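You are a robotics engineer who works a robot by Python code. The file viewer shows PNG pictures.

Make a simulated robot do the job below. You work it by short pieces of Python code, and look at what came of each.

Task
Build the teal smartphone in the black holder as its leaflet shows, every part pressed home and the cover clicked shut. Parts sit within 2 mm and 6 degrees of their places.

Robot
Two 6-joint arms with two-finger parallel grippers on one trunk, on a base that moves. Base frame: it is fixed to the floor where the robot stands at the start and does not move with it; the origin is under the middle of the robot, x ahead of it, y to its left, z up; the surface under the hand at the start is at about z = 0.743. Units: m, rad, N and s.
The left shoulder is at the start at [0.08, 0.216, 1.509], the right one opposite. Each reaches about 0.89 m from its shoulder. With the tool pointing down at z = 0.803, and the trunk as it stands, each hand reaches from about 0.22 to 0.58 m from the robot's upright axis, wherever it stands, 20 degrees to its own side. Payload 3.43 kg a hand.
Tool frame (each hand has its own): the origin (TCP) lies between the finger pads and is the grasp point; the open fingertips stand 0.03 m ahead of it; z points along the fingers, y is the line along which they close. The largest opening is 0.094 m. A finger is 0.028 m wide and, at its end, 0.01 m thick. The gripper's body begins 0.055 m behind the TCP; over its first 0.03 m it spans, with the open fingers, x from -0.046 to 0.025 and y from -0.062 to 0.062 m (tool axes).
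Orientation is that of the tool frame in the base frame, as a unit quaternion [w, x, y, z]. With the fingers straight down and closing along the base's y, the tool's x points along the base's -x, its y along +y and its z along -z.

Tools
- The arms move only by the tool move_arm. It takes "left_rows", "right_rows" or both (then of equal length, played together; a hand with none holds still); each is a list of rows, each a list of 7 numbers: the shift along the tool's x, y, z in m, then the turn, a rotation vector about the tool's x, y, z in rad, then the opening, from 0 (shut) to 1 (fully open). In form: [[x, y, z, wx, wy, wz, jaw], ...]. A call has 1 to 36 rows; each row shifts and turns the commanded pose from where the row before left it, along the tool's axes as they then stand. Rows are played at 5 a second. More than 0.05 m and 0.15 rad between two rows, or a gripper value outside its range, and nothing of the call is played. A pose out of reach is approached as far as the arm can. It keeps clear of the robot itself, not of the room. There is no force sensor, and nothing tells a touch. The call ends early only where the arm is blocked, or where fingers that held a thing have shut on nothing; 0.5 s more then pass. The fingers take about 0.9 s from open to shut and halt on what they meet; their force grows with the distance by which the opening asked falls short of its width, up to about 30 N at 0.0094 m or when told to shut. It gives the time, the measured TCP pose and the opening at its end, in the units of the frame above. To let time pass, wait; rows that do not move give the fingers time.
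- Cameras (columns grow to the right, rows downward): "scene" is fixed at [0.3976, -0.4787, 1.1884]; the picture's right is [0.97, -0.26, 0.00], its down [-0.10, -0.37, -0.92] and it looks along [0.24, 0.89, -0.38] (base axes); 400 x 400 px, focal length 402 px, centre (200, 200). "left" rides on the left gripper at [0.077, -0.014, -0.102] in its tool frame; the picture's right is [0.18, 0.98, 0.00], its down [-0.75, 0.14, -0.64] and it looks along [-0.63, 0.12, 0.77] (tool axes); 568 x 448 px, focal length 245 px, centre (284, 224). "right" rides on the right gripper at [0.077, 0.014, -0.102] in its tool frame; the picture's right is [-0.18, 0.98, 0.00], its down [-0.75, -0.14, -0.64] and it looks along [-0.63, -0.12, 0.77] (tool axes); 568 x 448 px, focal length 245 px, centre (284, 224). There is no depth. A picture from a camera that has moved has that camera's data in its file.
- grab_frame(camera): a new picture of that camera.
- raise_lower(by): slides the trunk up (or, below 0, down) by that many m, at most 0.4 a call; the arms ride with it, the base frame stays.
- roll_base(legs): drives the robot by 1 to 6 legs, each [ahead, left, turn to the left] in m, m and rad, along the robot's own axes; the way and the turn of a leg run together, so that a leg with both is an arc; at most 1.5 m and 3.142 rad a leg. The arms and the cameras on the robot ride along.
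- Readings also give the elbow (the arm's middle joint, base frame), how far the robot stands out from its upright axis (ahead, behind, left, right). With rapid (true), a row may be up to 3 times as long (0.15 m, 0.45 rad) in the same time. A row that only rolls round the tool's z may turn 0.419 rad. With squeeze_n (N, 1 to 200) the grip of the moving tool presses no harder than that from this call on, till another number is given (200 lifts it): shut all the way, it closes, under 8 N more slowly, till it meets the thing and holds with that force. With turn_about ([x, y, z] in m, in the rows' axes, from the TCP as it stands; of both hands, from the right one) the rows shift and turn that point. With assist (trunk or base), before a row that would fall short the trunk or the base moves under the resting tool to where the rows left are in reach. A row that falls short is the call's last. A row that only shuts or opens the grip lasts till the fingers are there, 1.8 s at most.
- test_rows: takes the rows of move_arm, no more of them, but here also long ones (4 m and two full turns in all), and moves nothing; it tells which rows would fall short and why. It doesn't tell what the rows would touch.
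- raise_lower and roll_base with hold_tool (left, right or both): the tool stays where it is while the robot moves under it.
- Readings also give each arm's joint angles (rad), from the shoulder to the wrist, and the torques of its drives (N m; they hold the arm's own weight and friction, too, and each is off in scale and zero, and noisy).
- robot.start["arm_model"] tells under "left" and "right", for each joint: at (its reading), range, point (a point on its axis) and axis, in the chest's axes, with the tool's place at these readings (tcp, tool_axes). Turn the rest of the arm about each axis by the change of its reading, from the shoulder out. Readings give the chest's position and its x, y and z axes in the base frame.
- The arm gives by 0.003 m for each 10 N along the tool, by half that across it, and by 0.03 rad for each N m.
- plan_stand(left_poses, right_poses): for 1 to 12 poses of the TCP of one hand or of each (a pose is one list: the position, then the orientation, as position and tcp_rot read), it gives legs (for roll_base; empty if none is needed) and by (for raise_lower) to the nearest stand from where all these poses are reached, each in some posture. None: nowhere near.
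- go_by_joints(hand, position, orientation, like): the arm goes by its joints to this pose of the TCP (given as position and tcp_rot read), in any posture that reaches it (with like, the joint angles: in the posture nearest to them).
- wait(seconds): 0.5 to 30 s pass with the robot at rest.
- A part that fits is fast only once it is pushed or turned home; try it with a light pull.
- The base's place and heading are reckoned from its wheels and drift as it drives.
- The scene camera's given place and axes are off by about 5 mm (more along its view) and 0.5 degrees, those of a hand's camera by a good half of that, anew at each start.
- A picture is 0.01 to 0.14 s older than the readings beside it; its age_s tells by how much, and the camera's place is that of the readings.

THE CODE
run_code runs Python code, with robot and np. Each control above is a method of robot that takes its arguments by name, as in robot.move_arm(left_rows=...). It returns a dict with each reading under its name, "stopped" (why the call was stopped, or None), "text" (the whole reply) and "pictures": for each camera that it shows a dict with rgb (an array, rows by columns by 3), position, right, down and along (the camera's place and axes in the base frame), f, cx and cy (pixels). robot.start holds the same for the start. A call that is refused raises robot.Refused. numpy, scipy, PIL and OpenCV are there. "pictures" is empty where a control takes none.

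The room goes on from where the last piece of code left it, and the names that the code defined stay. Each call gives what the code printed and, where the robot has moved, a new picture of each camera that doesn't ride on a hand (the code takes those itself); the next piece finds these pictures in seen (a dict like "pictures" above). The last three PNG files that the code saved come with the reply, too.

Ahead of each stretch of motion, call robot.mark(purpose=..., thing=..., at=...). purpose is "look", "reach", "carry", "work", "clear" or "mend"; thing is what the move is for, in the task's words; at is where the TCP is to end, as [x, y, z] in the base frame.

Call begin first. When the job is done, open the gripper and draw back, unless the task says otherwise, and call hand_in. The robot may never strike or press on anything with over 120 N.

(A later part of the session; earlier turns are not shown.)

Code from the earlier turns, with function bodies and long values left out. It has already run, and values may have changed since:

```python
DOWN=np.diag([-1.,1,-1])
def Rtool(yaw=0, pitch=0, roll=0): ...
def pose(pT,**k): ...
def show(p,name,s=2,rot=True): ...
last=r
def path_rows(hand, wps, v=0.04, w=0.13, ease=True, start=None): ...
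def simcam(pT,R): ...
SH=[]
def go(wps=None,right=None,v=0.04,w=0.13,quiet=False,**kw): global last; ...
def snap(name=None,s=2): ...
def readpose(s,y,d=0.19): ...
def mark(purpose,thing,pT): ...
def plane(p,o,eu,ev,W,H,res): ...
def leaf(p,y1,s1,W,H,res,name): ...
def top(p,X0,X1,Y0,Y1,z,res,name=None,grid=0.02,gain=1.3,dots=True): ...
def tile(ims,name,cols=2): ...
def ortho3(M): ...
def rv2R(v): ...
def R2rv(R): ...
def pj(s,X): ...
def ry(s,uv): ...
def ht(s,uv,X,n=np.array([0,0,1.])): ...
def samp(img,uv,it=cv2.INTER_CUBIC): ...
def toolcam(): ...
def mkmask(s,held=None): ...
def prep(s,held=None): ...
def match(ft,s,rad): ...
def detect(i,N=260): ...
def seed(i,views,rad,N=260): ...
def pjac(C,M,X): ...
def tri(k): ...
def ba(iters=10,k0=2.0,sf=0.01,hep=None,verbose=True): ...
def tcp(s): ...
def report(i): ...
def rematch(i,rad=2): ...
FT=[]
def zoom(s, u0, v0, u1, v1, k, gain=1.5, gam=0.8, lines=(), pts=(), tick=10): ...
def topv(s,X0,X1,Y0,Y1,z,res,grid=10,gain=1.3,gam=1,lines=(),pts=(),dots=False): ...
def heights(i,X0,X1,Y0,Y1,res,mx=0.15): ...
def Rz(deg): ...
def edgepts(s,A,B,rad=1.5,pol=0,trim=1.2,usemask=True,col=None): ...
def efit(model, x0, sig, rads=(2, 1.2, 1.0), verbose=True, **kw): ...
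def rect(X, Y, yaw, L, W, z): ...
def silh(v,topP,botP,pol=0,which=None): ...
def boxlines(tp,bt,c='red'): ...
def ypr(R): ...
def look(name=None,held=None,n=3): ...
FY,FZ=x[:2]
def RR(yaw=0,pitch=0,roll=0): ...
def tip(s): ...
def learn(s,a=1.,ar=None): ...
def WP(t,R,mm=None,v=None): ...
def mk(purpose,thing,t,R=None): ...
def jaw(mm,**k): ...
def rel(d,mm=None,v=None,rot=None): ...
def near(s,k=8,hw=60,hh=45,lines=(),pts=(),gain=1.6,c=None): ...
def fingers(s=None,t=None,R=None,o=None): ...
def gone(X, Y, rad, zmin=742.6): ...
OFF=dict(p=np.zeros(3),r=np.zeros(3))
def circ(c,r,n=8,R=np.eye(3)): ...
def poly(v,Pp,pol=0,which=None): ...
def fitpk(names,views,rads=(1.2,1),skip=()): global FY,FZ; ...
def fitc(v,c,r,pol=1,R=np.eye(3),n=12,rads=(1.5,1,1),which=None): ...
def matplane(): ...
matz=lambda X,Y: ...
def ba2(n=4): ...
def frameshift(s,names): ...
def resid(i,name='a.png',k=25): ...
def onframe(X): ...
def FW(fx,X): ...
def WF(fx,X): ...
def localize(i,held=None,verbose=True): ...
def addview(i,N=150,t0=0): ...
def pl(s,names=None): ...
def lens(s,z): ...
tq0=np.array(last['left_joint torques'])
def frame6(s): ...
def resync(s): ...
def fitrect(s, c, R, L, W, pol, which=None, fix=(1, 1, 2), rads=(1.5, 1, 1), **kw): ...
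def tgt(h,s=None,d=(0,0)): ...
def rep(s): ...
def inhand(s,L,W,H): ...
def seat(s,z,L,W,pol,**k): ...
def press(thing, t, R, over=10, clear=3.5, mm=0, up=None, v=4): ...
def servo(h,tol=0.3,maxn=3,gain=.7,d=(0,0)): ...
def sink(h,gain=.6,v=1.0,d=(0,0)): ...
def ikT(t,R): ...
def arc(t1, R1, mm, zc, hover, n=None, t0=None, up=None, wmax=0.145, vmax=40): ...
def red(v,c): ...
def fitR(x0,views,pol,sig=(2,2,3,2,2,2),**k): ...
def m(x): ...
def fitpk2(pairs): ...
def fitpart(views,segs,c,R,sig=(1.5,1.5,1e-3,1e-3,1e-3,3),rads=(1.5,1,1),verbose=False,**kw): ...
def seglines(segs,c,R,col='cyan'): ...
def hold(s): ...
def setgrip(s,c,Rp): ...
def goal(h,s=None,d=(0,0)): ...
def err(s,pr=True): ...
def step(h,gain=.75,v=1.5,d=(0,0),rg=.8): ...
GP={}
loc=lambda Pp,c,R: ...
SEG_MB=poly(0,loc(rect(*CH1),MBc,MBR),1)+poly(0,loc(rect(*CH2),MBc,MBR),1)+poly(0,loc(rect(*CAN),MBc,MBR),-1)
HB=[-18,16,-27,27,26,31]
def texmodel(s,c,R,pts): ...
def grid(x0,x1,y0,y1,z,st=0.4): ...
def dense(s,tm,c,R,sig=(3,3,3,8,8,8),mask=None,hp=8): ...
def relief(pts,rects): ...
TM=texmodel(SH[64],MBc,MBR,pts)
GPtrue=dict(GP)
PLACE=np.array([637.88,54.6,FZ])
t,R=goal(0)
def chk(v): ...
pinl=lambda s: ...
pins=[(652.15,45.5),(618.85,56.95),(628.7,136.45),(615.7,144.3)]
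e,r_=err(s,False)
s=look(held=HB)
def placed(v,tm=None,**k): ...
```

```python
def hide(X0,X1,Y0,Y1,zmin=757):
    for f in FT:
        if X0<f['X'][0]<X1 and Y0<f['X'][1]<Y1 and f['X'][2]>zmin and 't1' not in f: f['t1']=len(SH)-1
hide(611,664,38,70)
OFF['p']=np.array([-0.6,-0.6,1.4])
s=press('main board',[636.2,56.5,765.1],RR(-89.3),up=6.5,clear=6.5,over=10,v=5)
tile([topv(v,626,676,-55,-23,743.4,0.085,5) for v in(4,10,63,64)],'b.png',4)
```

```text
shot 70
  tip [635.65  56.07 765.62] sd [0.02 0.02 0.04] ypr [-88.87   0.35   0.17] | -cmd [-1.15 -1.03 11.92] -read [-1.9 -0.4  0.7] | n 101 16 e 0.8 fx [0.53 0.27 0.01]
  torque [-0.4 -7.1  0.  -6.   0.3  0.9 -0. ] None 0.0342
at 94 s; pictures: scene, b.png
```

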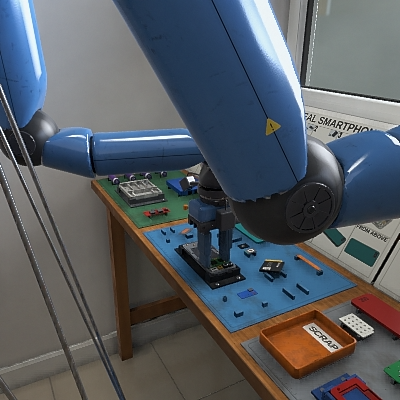

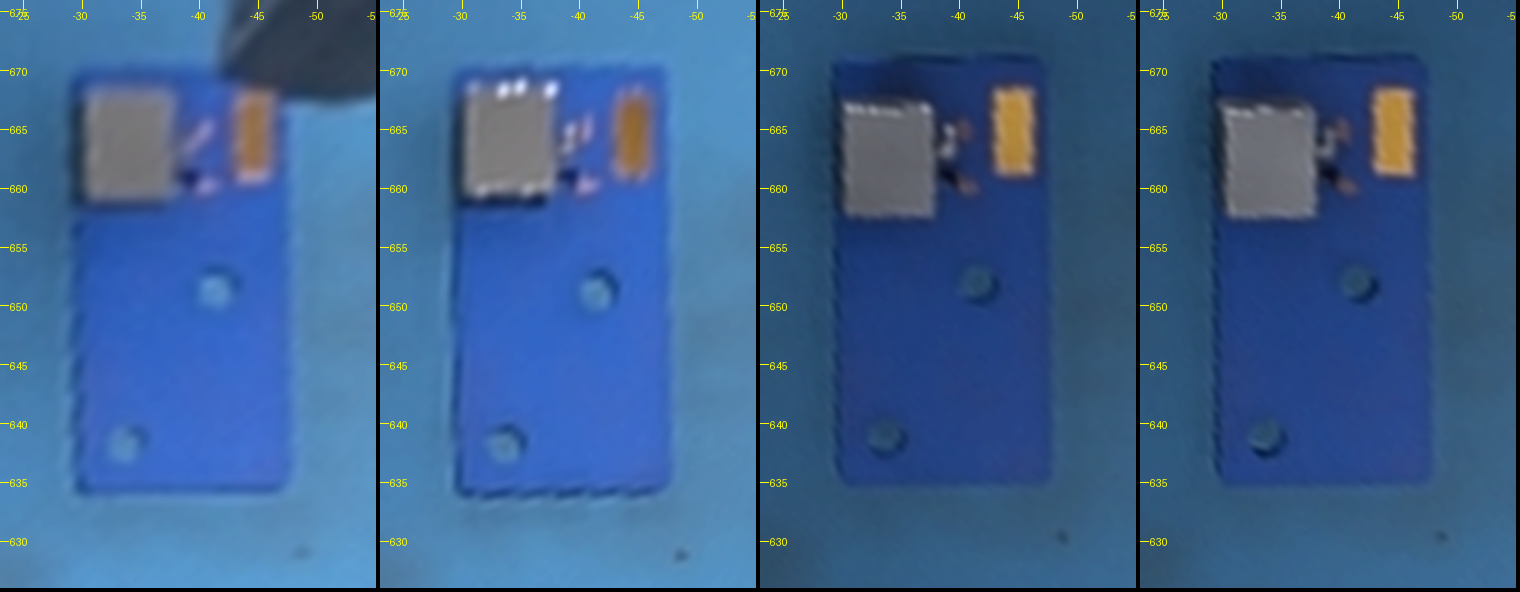

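```python
near(s,9,70,45,lines=pinl(s)+seglines(SEG_MB,FW(s['fx'],PLACE),Rz(FY))+fingers(s),gain=1.8).save('a.png')
def m(x):
    out=[]
    for v in(4,10,12,63,64): out+=silh(v,rect(*x[:5],x[5]),rect(*x[:5],x[6]),1)
    return out
SB=efit(m,[652.5,-38.7,0.5,36,18,743.4,742.25],[3,3,5,2,2,2,.1],col=[0,1,0],rads=(1.5,1))
USB=fitR([662.8,-33.5,.5,9.3,7.7,745.5],(4,10,12,63,64),-1,col=[1,0,0]); SPAD=fitR([664.6,-44.6,.5,7.4,3.5,743.6],(10,12,63,64),-1,col=[1,0,0],trim=.8)
tile([topv(v,626,676,-55,-23,743.4,0.085,5,lines=boxlines(rect(*SB[:6]),rect(*SB[:5],SB[6]))+[(rect(*USB),'cyan'),(rect(*SPAD),'cyan'),(circ([651.6,-41.6,743.4],1.7,16),'yellow'),(circ([638.5,-33.75,743.4],1.7,16),'yellow')]) for v in(4,10,63,64)],'b.png',4)
```

```text
fit [652.52 -38.75   0.64  36.39  18.29 742.83 741.68] sd [0.01 0.01 0.03 0.11 0.09 0.09 0.16]
   edge res px [(0.0, 15), (-0.2, 45), (0.03, 22), (0.05, 42), (-0.07, 26), (0.01, 51), (-0.06, 30), (0.05, 54), (-0.07, 26), (-0.03, 51), (-0.05, 30), (0.03, 53), (-0.04, 26), (0.01, 72), (0.05, 36), (-0.0, 66), (0.1, 33), (0.06, 78), (-0.02, 38), (-0.09, 71)]
fit [663.1  -33.39   0.57   9.36   7.5  745.38] sd [0.02 0.02 0.24 0.03 0.03 0.03]
   edge res px [(0.04, 7), (0.07, 10), (-0.15, 7), (0.09, 10), (-0.03, 10), (-0.04, 11), (0.02, 10), (0.08, 11), (-0.09, 10), (0.04, 11), (-0.01, 10), (0.06, 10), (-0.23, 13), (-0.02, 17), (-0.0, 14), (0.03, 16), (0.21, 14), (-0.0, 19), (0.04, 14), (-0.13, 18)]
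fit [664.68 -44.64   0.24   7.46   3.3  743.13] sd [0.03 0.03 0.43 0.05 0.03 0.06]
   edge res px [(-0.29, 4), (-0.06, 9), (-0.11, 4), (0.13, 9), (-0.03, 4), (-0.2, 9), (-0.13, 4), (0.16, 9), (0.07, 5), (0.1, 13), (0.08, 5), (-0.04, 13), (0.06, 5), (0.04, 14), (0.05, 5), (-0.1, 14)]
at 94 s; pictures: a.png, b.png
```

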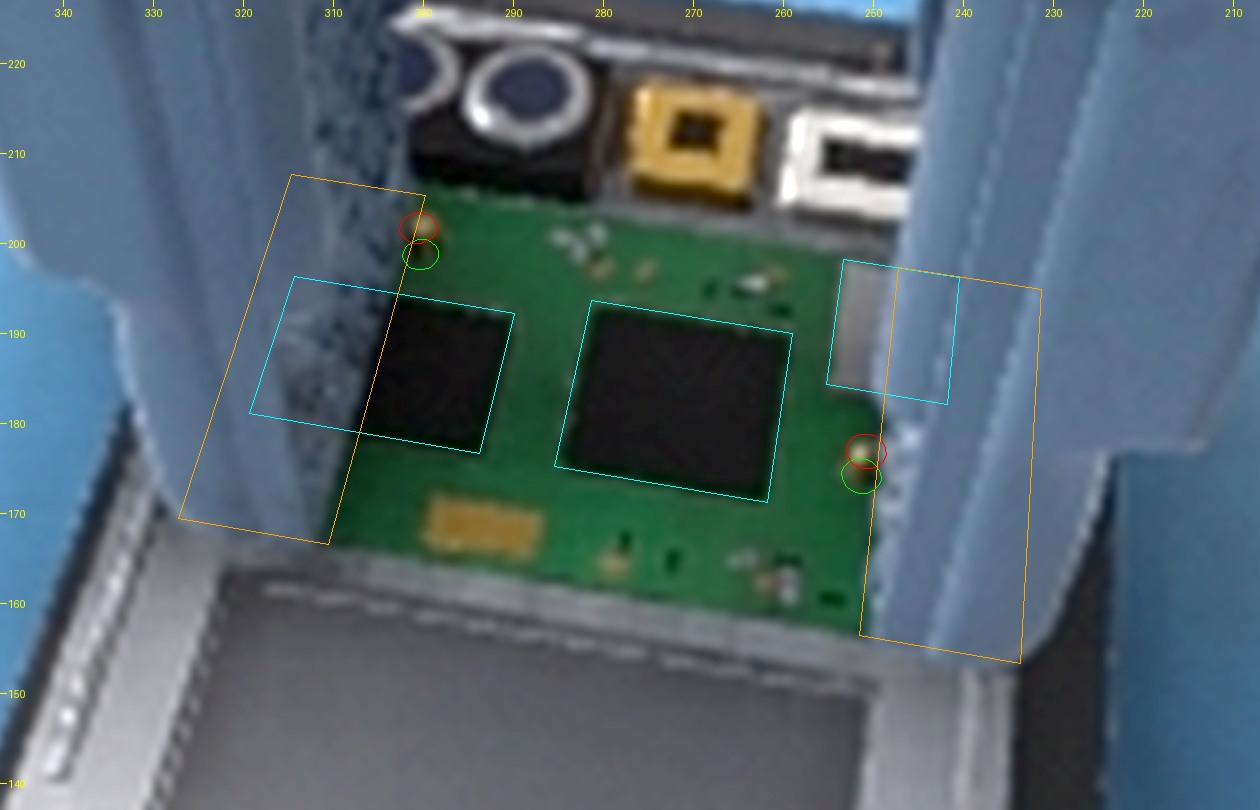

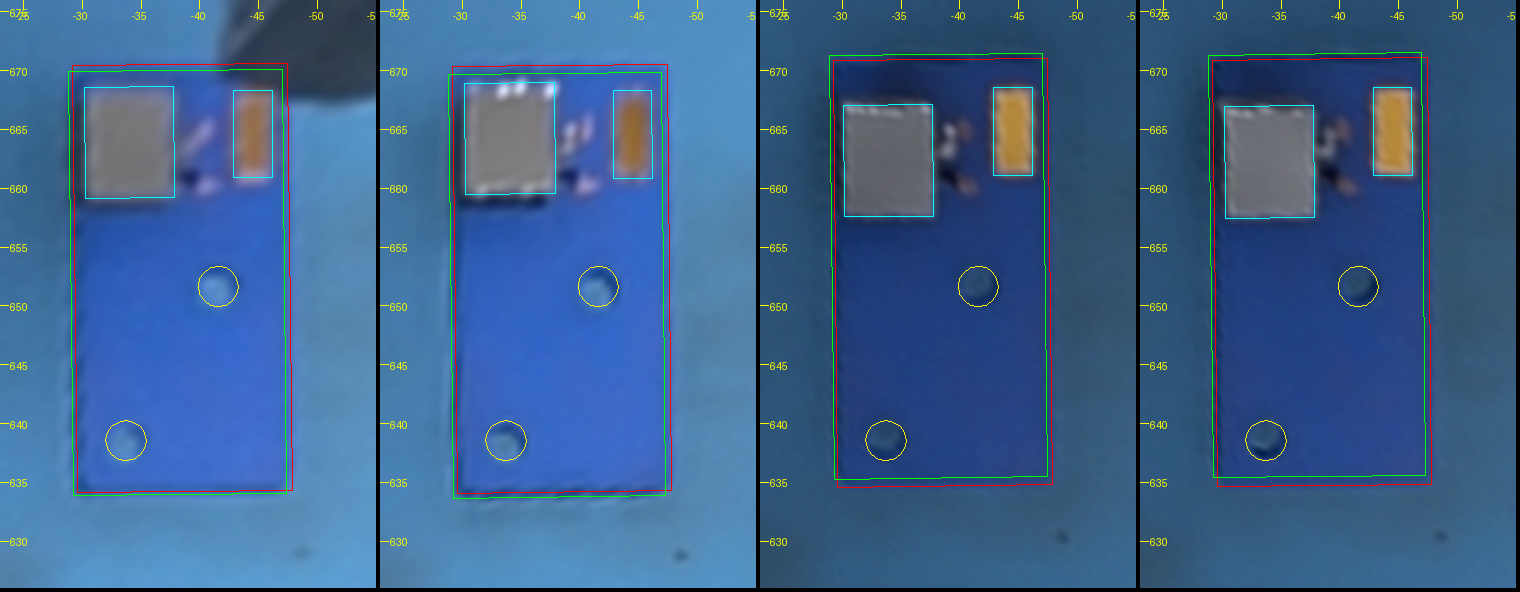

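```python
SBc=np.array([652.52,-38.75,741.9]); SBR=Rz(0.64); R=RR(0.64); g=SBc+[0.5,0,0]
mk('clear','main board',[636,56,780])
go([rel([0,0,10.2],40,11),rel([0,0,10.4],40)],quiet=True); print(last['left_opening'])
OFF['p']=np.array([0,-0.3,1.0]); OFF['r']=np.zeros(3)
mk('reach','sub board',g,R)
go(arc(g,R,26,781,6),w=0.149)
s=look('a.png'); print(addview(71)); ba2(3); print(tip(s)[0],ypr(tip(s)[1]))
near(s,9,70,45,lines=[(rect(*USB),'cyan'),(rect(*SPAD),'cyan'),(rect(*SB[:6]),'red')]+fingers(s),gain=1.5).save('b.png')
for f in FT:
    if np.hypot(f['X'][0]-652,f['X'][1]+39)<60 and f['X'][2]<743 and f['nv']>4 and f['chi']<1.2 and f['cov'][2,2]<.02: print(f['X'].round(2),f['nv'])
```

```text
0.0396
left t 99.0 n 15 T [ 0.655  -0.0388  0.7777] err mm [ 2.  -0.4  1. ] deg [0.  0.  0.1] open 0.0264  
shot 71
  tip [653.42 -39.25 747.28] sd [0.02 0.04 0.07] ypr [ 0.62 -0.1   0.03] | -cmd [ 0.4  -0.8   0.38] -read [ 0.6  0.1 -0.4] | n 50 26 e 1.46 fx [-0.05  0.23 -0.01]
43
obs 11251 med e 0.65 px 0.112 out 0.02 HE [  75.54  -10.13 -100.3 ] [0.02 0.02 0.02] [-0.1   0.03  0.11] f 244.9 0.01
gauge [-0.25 -0.09 -0.11] [0.004 0.082 0.003] 1.0002
[653.43484365 -39.25309021 747.21476   ] [ 0.65819777 -0.13933616  0.04141439]
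[629.85 -49.23 741.97] 41.0
[655.38 -80.22 742.72] 39.0
[635.3  -46.91 742.28] 39.0
[635.26 -46.8  742.28] 37.0
[611.04 -80.32 742.56] 7.0
at 99 s; pictures: scene, a.png, b.png
```

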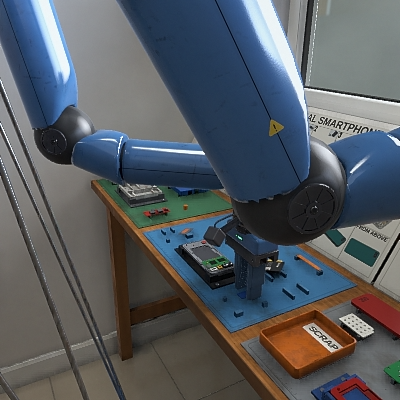

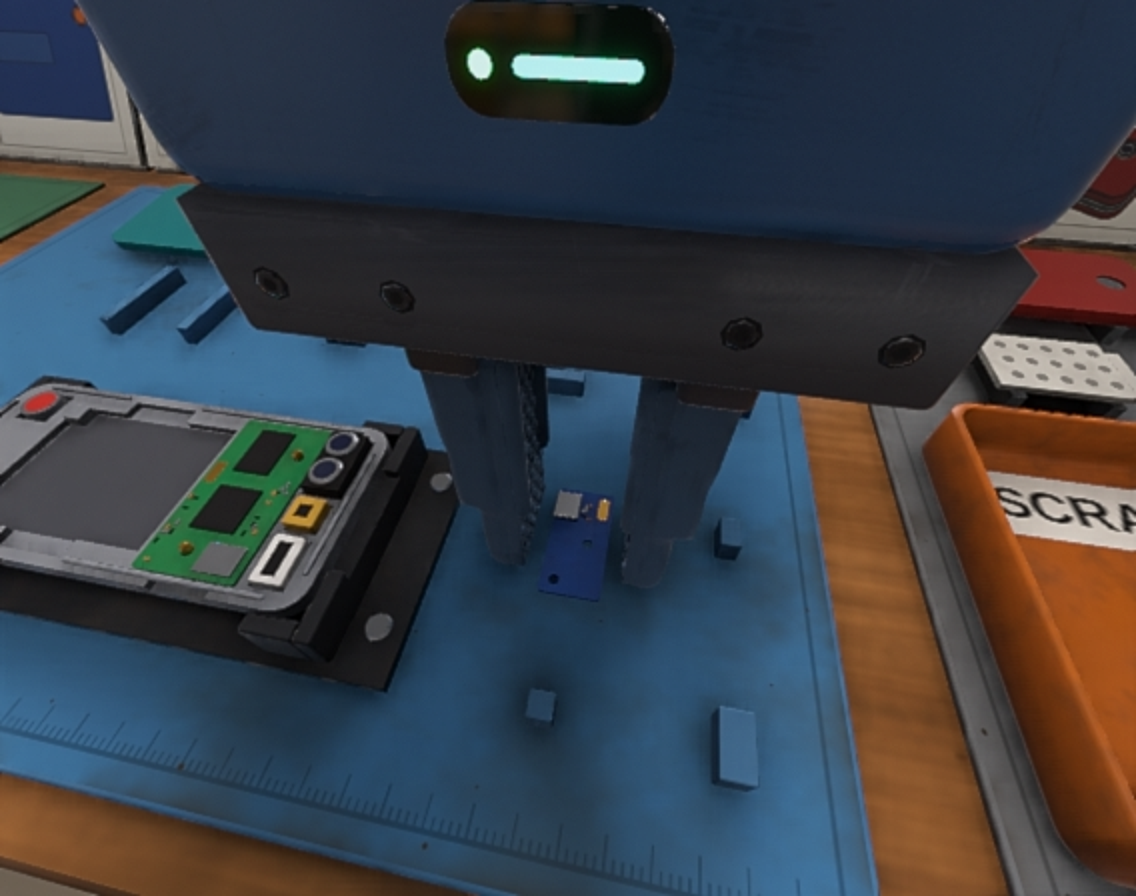

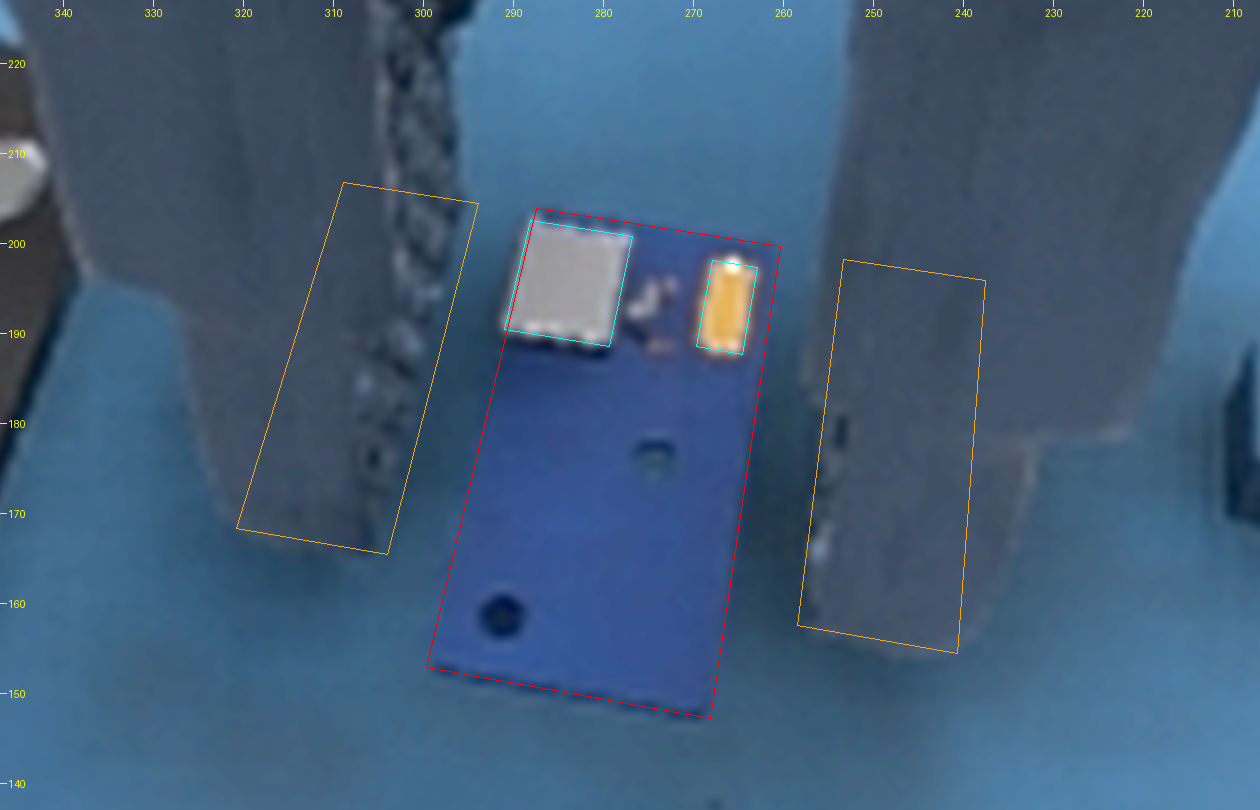

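```python
pts=relief(grid(-19,19,-8.4,8.5,1.1),[loc(rect(*USB),SBc,SBR)]); TM=TM_SB=texmodel(s,SBc,SBR,pts)
SEG=poly(0,loc(rect(*USB),SBc,SBR),-1)+poly(0,loc(rect(*SPAD),SBc,SBR),-1)+poly(0,loc(rect(*SB[:6]),SBc,SBR),1)
learn(s); go([WP(g+[0,0,1.5],R,23,5),WP(g+[0,0,-0.7],R,23,1.1)])
s=look(); print(last['left_joint torques'])
hide(632,673,-50,-27,0)
if tip(s)[0][2]<742.25:
    jaw(0,squeeze_n=5); HB=[-20,21,-10,10,25,31]; s2=look(held=HB); print(last['left_joint torques'])
    for v in(s,s2):
        c,Rp,x,sd,e=dense(v,TM,SBc,SBR); print(x.round(2),sd.round(2),e)
    setgrip(s2,c,Rp)
    tile([near(v,9,42,40,lines=seglines(SEG,SBc,SBR),gain=1.6) for v in(s,s2)],'a.png')
```

```text
left t 99.8 n 3 T [ 0.6524 -0.039   0.7712] err mm [-0.1 -1.1  0.5] deg [0.04 0.14 0.12] open 0.0228  
shot 72
  tip [652.41 -38.66 742.69] sd [0.01 0.02 0.02] ypr [ 0.66 -0.09  0.02] | -cmd [-0.2  -0.71  1.81] -read [-0.6 -0.5 -0.8] | n 84 28 e 1.08 fx [-0.03  0.25 -0.  ]
[0.14, 8.68, -0.75, 5.78, 0.38, -0.3, -0.12]
at 100 s; pictures: scene
```

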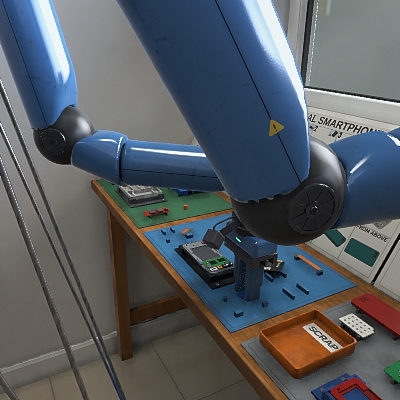

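```python
go([rel([0,0,-1.1])]); s=look(); print(last['left_joint torques'])
if tip(s)[0][2]<742.3:
    jaw(0,squeeze_n=5); HB=[-20,21,-10,10,25,31]; s2=look(held=HB); print(last['left_joint torques'])
    for v in(s,s2):
        c,Rp,x,sd,e=dense(v,TM,SBc,SBR); print(x.round(2),sd.round(2),e)
    setgrip(s2,c,Rp)
    tile([near(v,9,42,40,lines=seglines(SEG,SBc,SBR),gain=1.6) for v in(s,s2)],'a.png')
```

```text
left t 100.0 n 1 T [ 0.6524 -0.0391  0.7712] err mm [-0.2 -1.2  1.6] deg [0.04 0.14 0.12] open 0.0225  
shot 73
  tip [652.25 -38.63 742.69] sd [0.01 0.02 0.02] ypr [ 0.65 -0.11  0.  ] | -cmd [-0.35 -0.69  2.9 ] -read [-0.7 -0.4 -0.8] | n 88 25 e 1.13 fx [-0.04  0.24 -0.01]
[0.13, 8.66, -0.82, 4.74, 0.35, 0.13, -0.13]
at 100 s; pictures: scene
```

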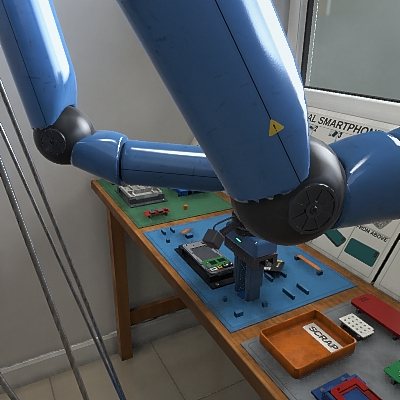

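```python
go([rel([0,0,0.9]),(None,None,0)],squeeze_n=5)
if last['left_opening']>0.0195: jaw(0)
HB=[-20,21,-10,10,25,31]; s2=look(held=HB); print(last['left_joint torques'])
for v in(s,s2):
    c,Rp,x,sd,e=dense(v,TM,SBc,SBR); print(x.round(2),sd.round(2),e)
setgrip(s2,c,Rp)
tile([near(v,9,42,40,lines=seglines(SEG,SBc,SBR),gain=1.6) for v in(s,s2)],'a.png')
```

```text
left t 100.9 n 2 T [ 0.652  -0.0387  0.7712] err mm [-0.5 -0.8  0.7] deg [0.03 0.03 0.12] open 0.0177  
shot 74
  tip [651.95 -38.23 742.71] sd [0.01 0.02 0.02] ypr [0.63 0.02 0.04] | -cmd [-0.66 -0.29  2.03] -read [-1.2  0.6 -0.7] | n 85 23 e 1.15 fx [-0.09  0.24 -0.06]
[0.12, 7.94, -0.71, 5.35, 0.47, 0.04, -0.12]
[ 0.23  0.1  -0.35  0.71  0.23 -0.08] [0.27 0.06 0.45 0.59 0.41 0.29] 0.35958922
[ 3.2   1.33 -5.53  5.75 -5.6   0.37] [0.4  0.09 0.66 0.96 0.71 0.35] 0.5523637
  grip [-3.76  0.8   6.35] [ 0.11 -5.59  5.71]
at 101 s; pictures: scene, a.png
```

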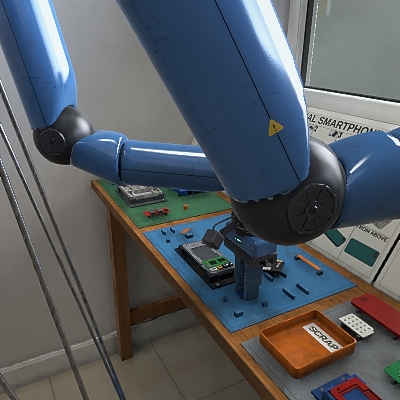

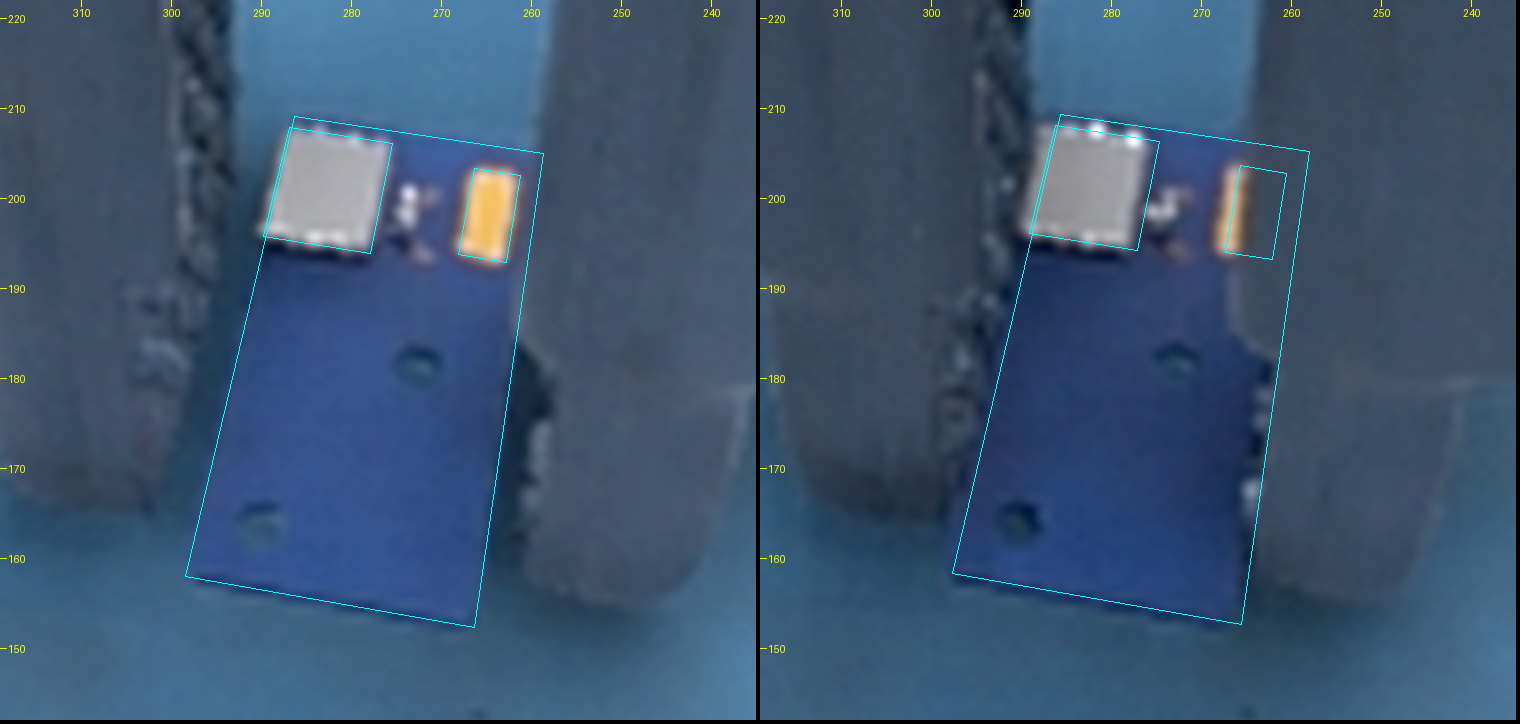

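```python
MK=~((TM['pts'][...,1]<-4)&(TM['pts'][...,0]>-1))&(TM['pts'][...,1]>-7)
PL3=(3,3,.01,.01,.01,5)
c,Rp,x,sd,e=dense(s2,TM,SBc,SBR,sig=PL3,mask=MK); print(x.round(2),e); setgrip(s2,c,Rp)
def chk(v,sig=PL3):
    c,Rp=hold(v); c,Rp,x,sd,e=dense(v,TM,c,Rp,sig=sig,mask=MK); print('  slip',x.round(2),round(float(e),2)); return x
PLACE=np.array([629.62,139.45,FZ]); t,R=goal(0)
mk('carry','sub board',t+[0,0,1.5],R)
go([rel([0,0,4],None,2)]); s=look(held=HB); x=chk(s)
if np.abs(x).max()<0.5 and not last['stopped']:
    OFF['p']=np.array([-0.1,0,1.1]); OFF['r']=np.zeros(3)
    go(arc(t,R,None,782,7,vmax=32),w=0.149)
    s=look('a.png',held=HB); err(s); print(frameshift(s,['batt']).round(2)); chk(s)
near(s,10,60,45,lines=pl(s)+pinl(s)+seglines(SEG,*hold(s)),gain=1.6).save('b.png')
```

```text
[-0.04  0.59  0.    0.   -0.    0.  ] 0.4284071
  grip [-0.52  0.07  0.81] [ 0.01  0.02 -0.04]
left t 101.6 n 2 T [ 0.6533 -0.0367  0.7762] err mm [0.8 1.2 1.7] deg [ 0.02 -0.09  0.  ] open 0.0178  
shot 75
  tip [652.54 -38.48 745.54] sd [0.01 0.02 0.02] ypr [ 0.65  0.06 -0.01] | -cmd [-0.06 -0.53  0.86] -read [ 0.9 -0.5 -0.2] | n 89 22 e 1.08 fx [-0.05  0.26 -0.07]
  slip [-0.08 -0.01  0.    0.   -0.   -0.12] 0.46
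left t 104.6 n 13 T [0.6281 0.1398 0.8002] err mm [-1.   0.2  0.6] deg [-0.06 -0.21 -0.01] open 0.0178  
shot 76
  tip [628.47 139.7  771.21] sd [0.02 0.02 0.03] ypr [ 0.62  0.02 -0.02] | -cmd [-0.7   0.08  1.39] -read [ 0.2  0.7 -0.3] | n 120 19 e 0.89 fx [ 0.04  0.27 -0.14]
  part - place [-0.8   0.03  7.29] rot [-0.06 -0.    0.07]
[ 0.02  0.07 -0.16]
  slip [-0.06  0.02 -0.    0.    0.   -0.19] 0.51
at 105 s; pictures: scene, a.png, b.png
```

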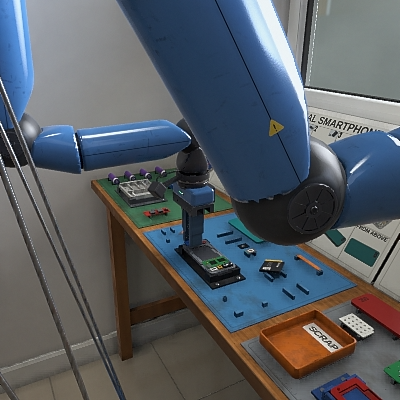

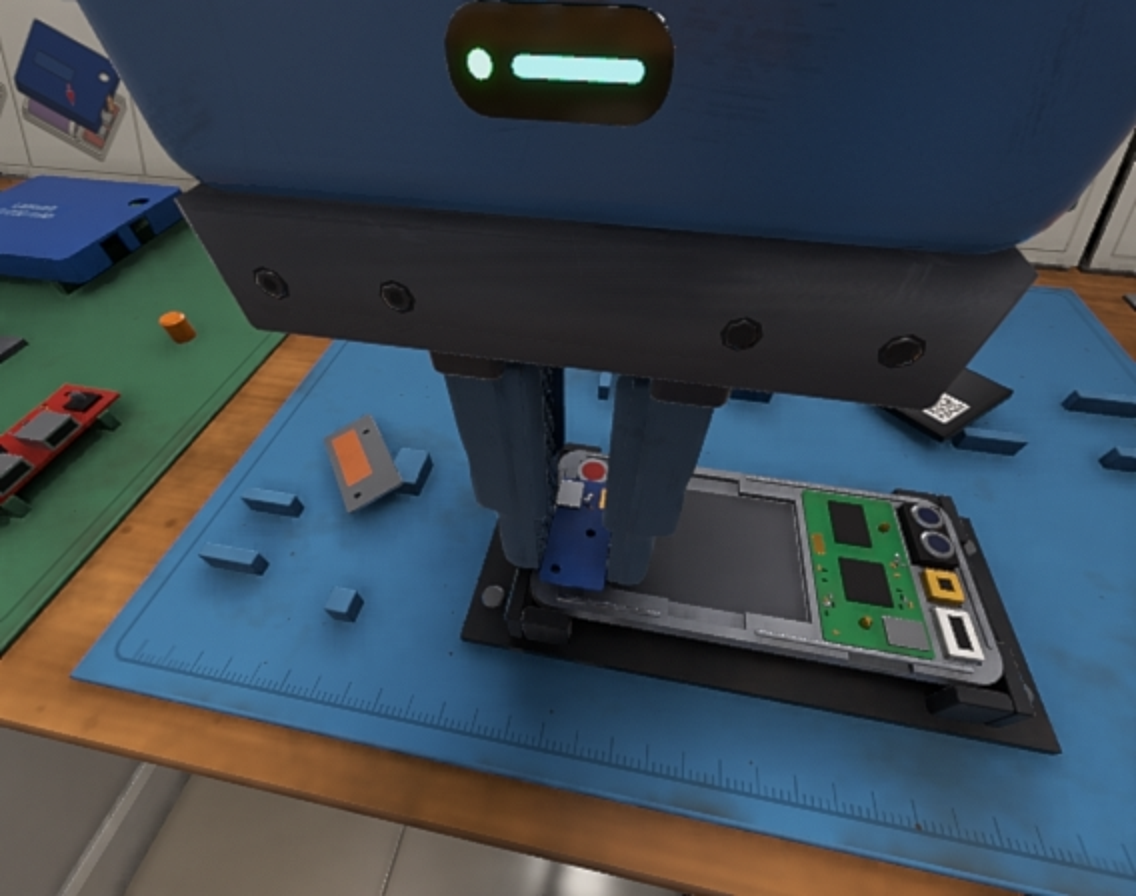

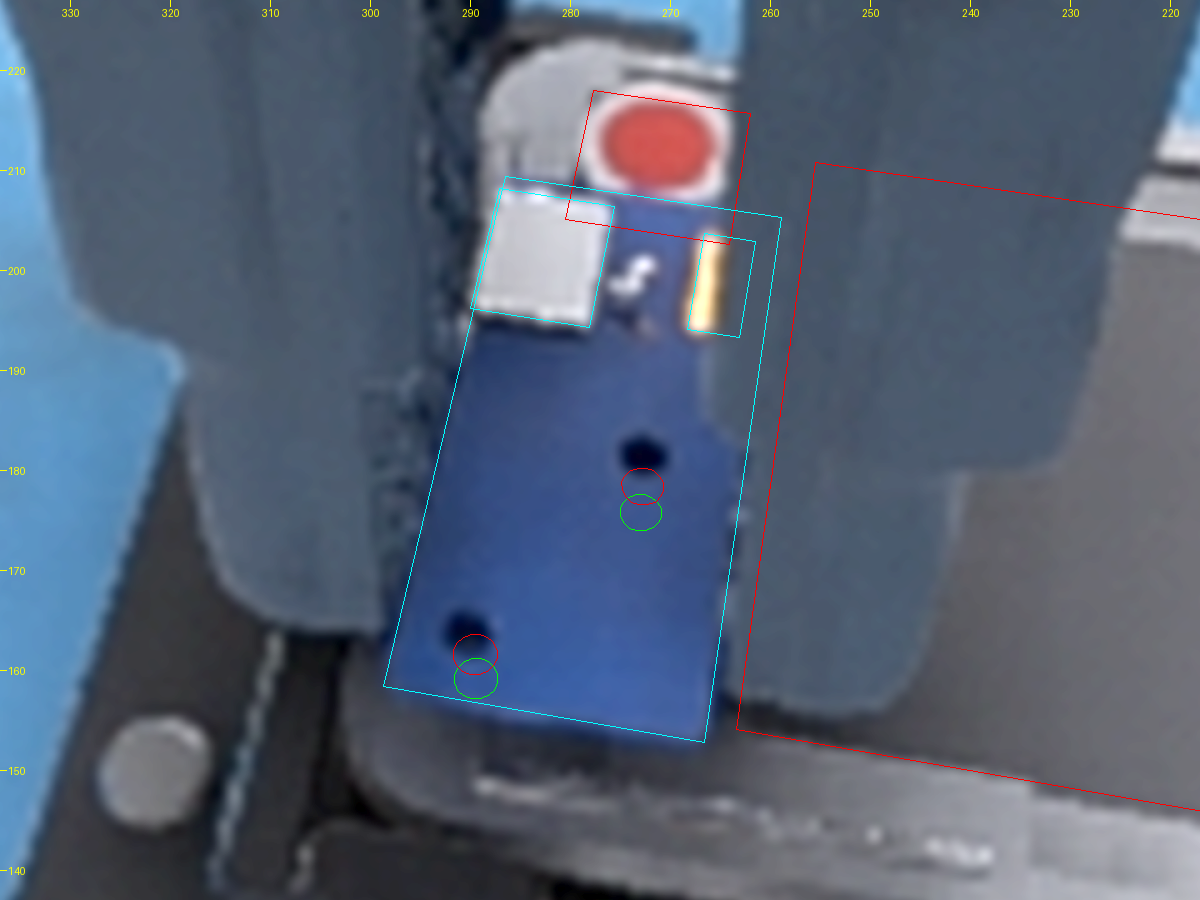

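```python
s=step(5.0,gain=.9)
e,r_=err(s,False)
if np.abs(e[:2]).max()<0.7: s=step(1.6,gain=.6,v=1.0); chk(s)
tile([near(s,10,38,42,lines=l,gain=1.8) for l in((),pinl(s))],'b.png')
```

```text
shot 77
  tip [630.03 139.28 769.65] sd [0.01 0.02 0.03] ypr [ 0.64  0.09 -0.02] | -cmd [ 0.14 -0.32  2.12] -read [-0.8  0.7  1.3] | n 125 25 e 0.82 fx [-0.06  0.3   0.  ]
  part - place [ 1.   -0.4   5.73] rot [-0.06 -0.07 -0.06]
  open 0.0178 None [0.42, 4.61, -0.78, 5.81, 0.3, -0.18, -0.13]
at 105 s; pictures: scene, b.png
```

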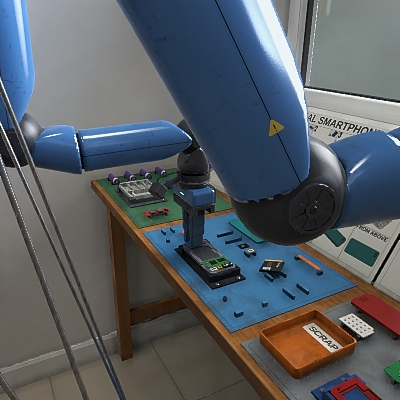

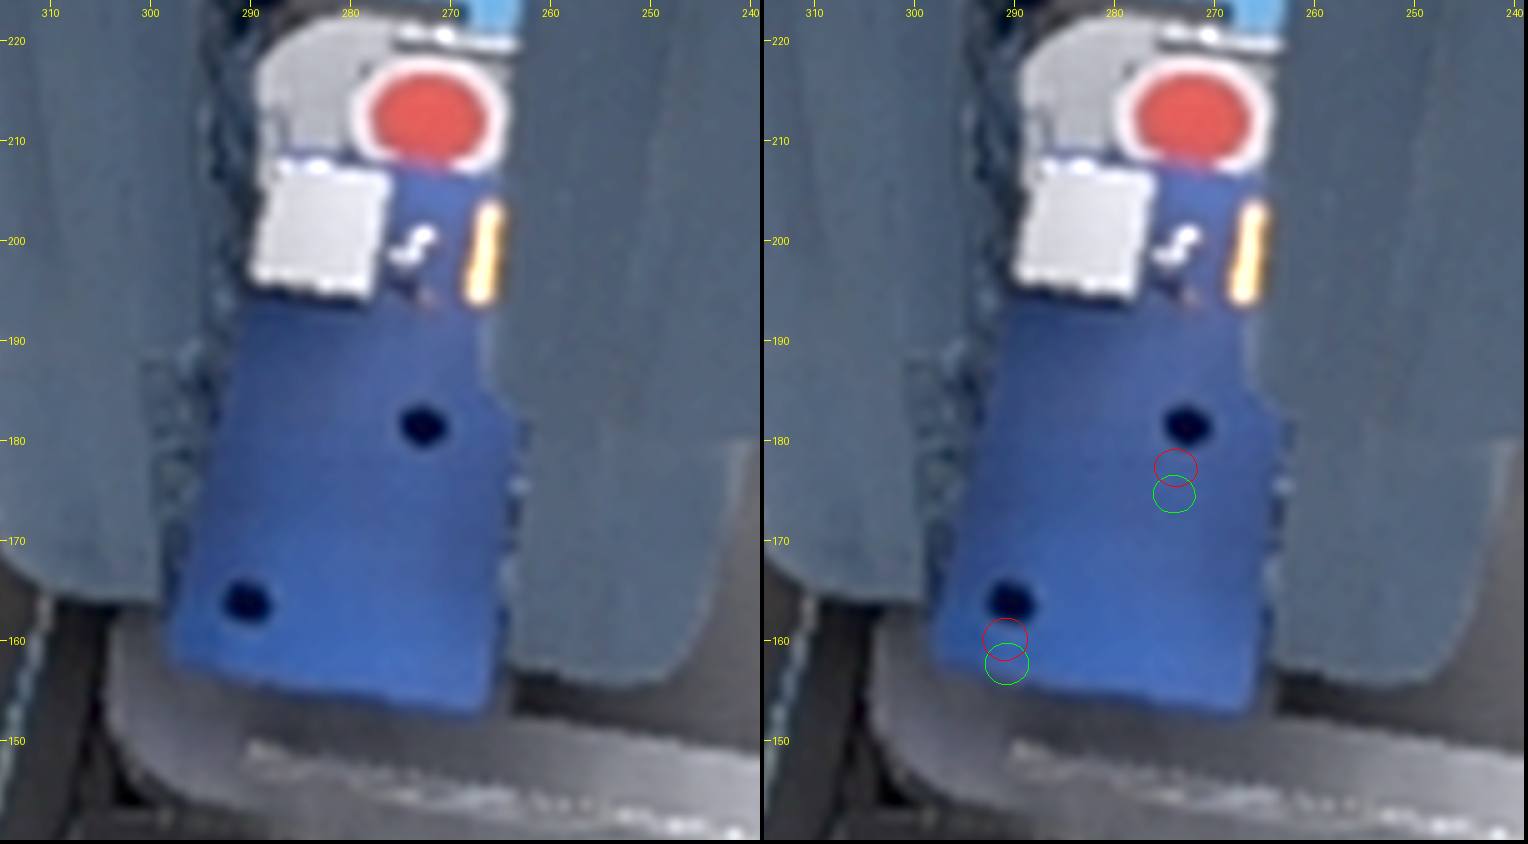

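```python
s=step(4.4,gain=.45)
e,r_=err(s,False)
if np.abs(e[:2]).max()<0.7: s=step(1.6,gain=.4,v=1.0); chk(s)
tile([near(s,10,38,42,lines=l,gain=1.8) for l in((),pinl(s))],'b.png')
```

```text
shot 78
  tip [629.23 139.88 768.13] sd [0.01 0.02 0.03] ypr [ 0.63  0.03 -0.03] | -cmd [-0.21  0.1   1.93] -read [-0.9 -0.1 -0.3] | n 124 18 e 0.88 fx [ 0.02  0.29 -0.12]
  part - place [0.   0.2  4.21] rot [-0.07 -0.01  0.05]
  open 0.0178 None [0.17, 4.53, -0.71, 6.06, 0.32, -0.2, -0.1]
shot 79
  tip [629.28 139.93 765.39] sd [0.01 0.02 0.03] ypr [ 0.64  0.01 -0.02] | -cmd [-0.16  0.23  1.81] -read [-0.5 -0.2 -0.9] | n 121 20 e 0.9 fx [ 0.06  0.29 -0.13]
  part - place [-0.    0.24  1.48] rot [-0.06  0.    0.08]
  open 0.0178 None [-0.13, 4.85, -0.8, 5.65, 0.31, -0.07, -0.07]
  slip [-0.18  0.2  -0.    0.    0.   -0.86] 0.72
at 107 s; pictures: scene, b.png
```

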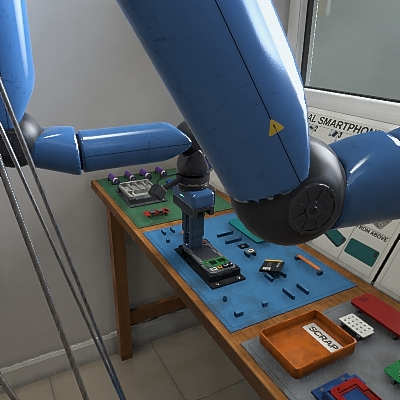

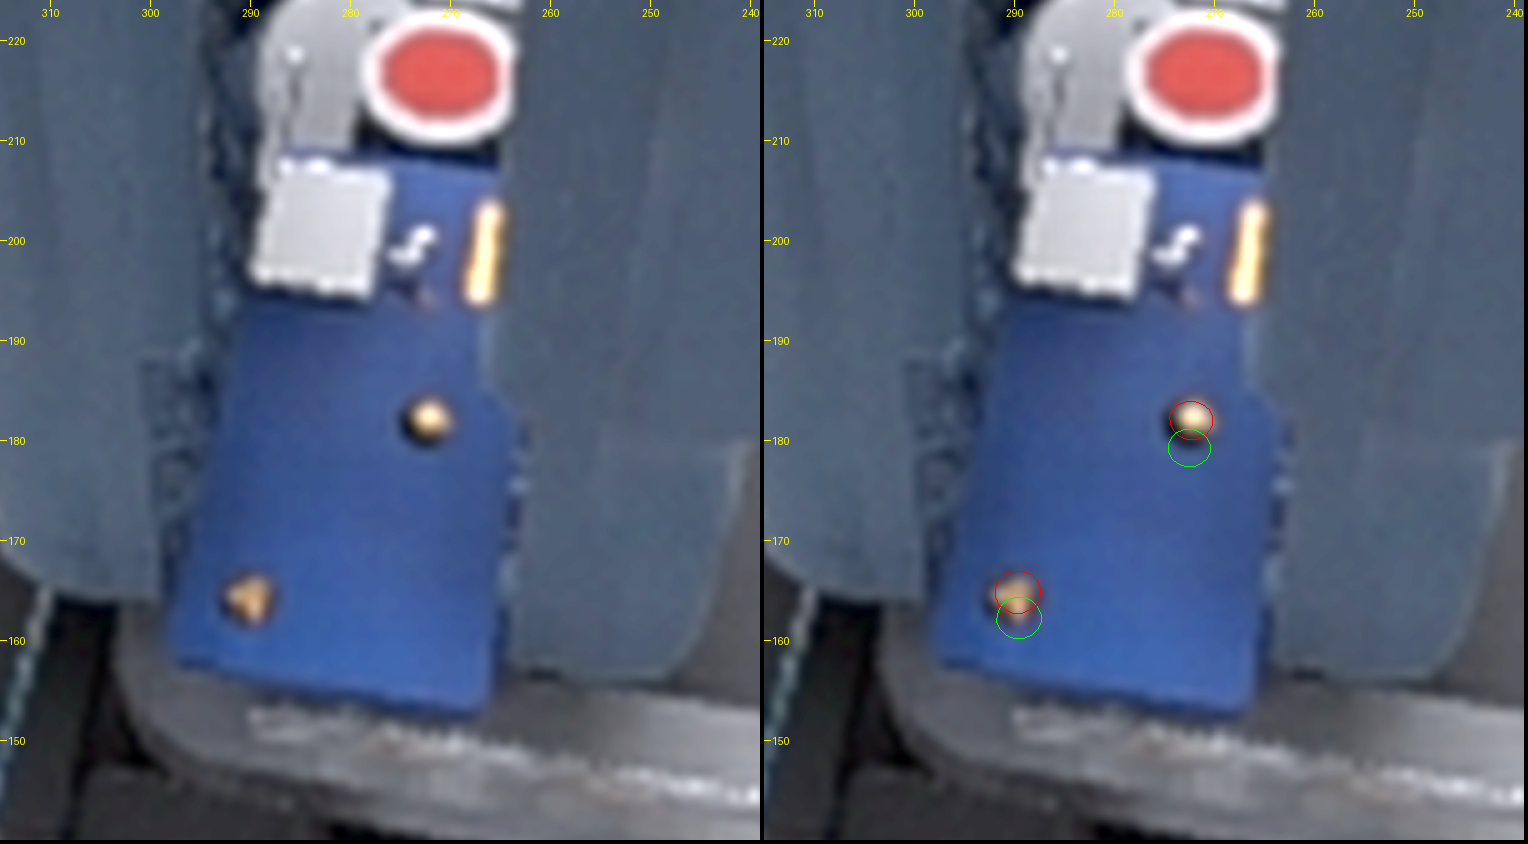

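```python
jaw(22,quiet=True); s=look(held=HB); placed(s,sig=PL3,mask=MK&(TM['pts'][...,0]>3))
tile([near(s,10,38,42,lines=l,gain=1.8) for l in((),pinl(s)+seglines(SEG,FW(s['fx'],PLACE),Rz(FY)))],'b.png')
hide(610,649,129,149)
def press(thing,t,R,over=10,zc=772,mm=0,v=5):
    t=np.array(t,float); mk('work',thing,t,R); z0=tip(SH[-1])[0][2]
    w=[rel([0,0,zc-z0],None,10),WP([*t[:2],zc],R,mm,20),(None,None,mm/94),WP(t+[0,0,1],R,mm,8),WP(t-[0,0,over],R,mm,v)]
    if last['left_opening']*1000-mm>20:
        go(w[:2],squeeze_n=30,quiet=True)
        if last['left_opening']*1000-mm>3: jaw(mm,quiet=True)
        w=w[3:]
    r=go(w,squeeze_n=30,quiet=True); s=look(n=2); print('  torque',(np.array(r['left_joint torques'])-tq0).round(1),r['stopped'],r['left_opening'])
    if r['stopped']: resync(s)
    return s
OFF['p']=np.array([0.1,0,1.6])
s=press('sub board',[646.8,138.6,768.2],RR(0.7,7),zc=773)
show(s,'a.png')
```

```text
shot 80
  tip [629.47 139.88 765.04] sd [0.01 0.02 0.03] ypr [ 0.64 -0.   -0.  ] | -cmd [0.03 0.18 1.46] -read [-0.5 -0.2 -0.8] | n 115 20 e 0.7 fx [ 0.07  0.35 -0.19]
  placed off [-0.34  0.14 -0.    0.    0.   -0.04] sd [0.03 0.07 0.01 0.01 0.01 0.31] 0.32
shot 81
  tip [645.85 139.37 768.12] sd [0.01 0.01 0.03] ypr [0.63 7.15 0.14] | -cmd [-0.85  0.77 11.52] -read [-0.   0.6  0.3] | n 150 25 e 0.98 fx [ 0.03  0.36 -0.05]
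  torque [-1.9 -7.2  0.1 -6.5  1.2  0.7  0.1] None 0.0
at 109 s; pictures: scene, b.png, a.png
```

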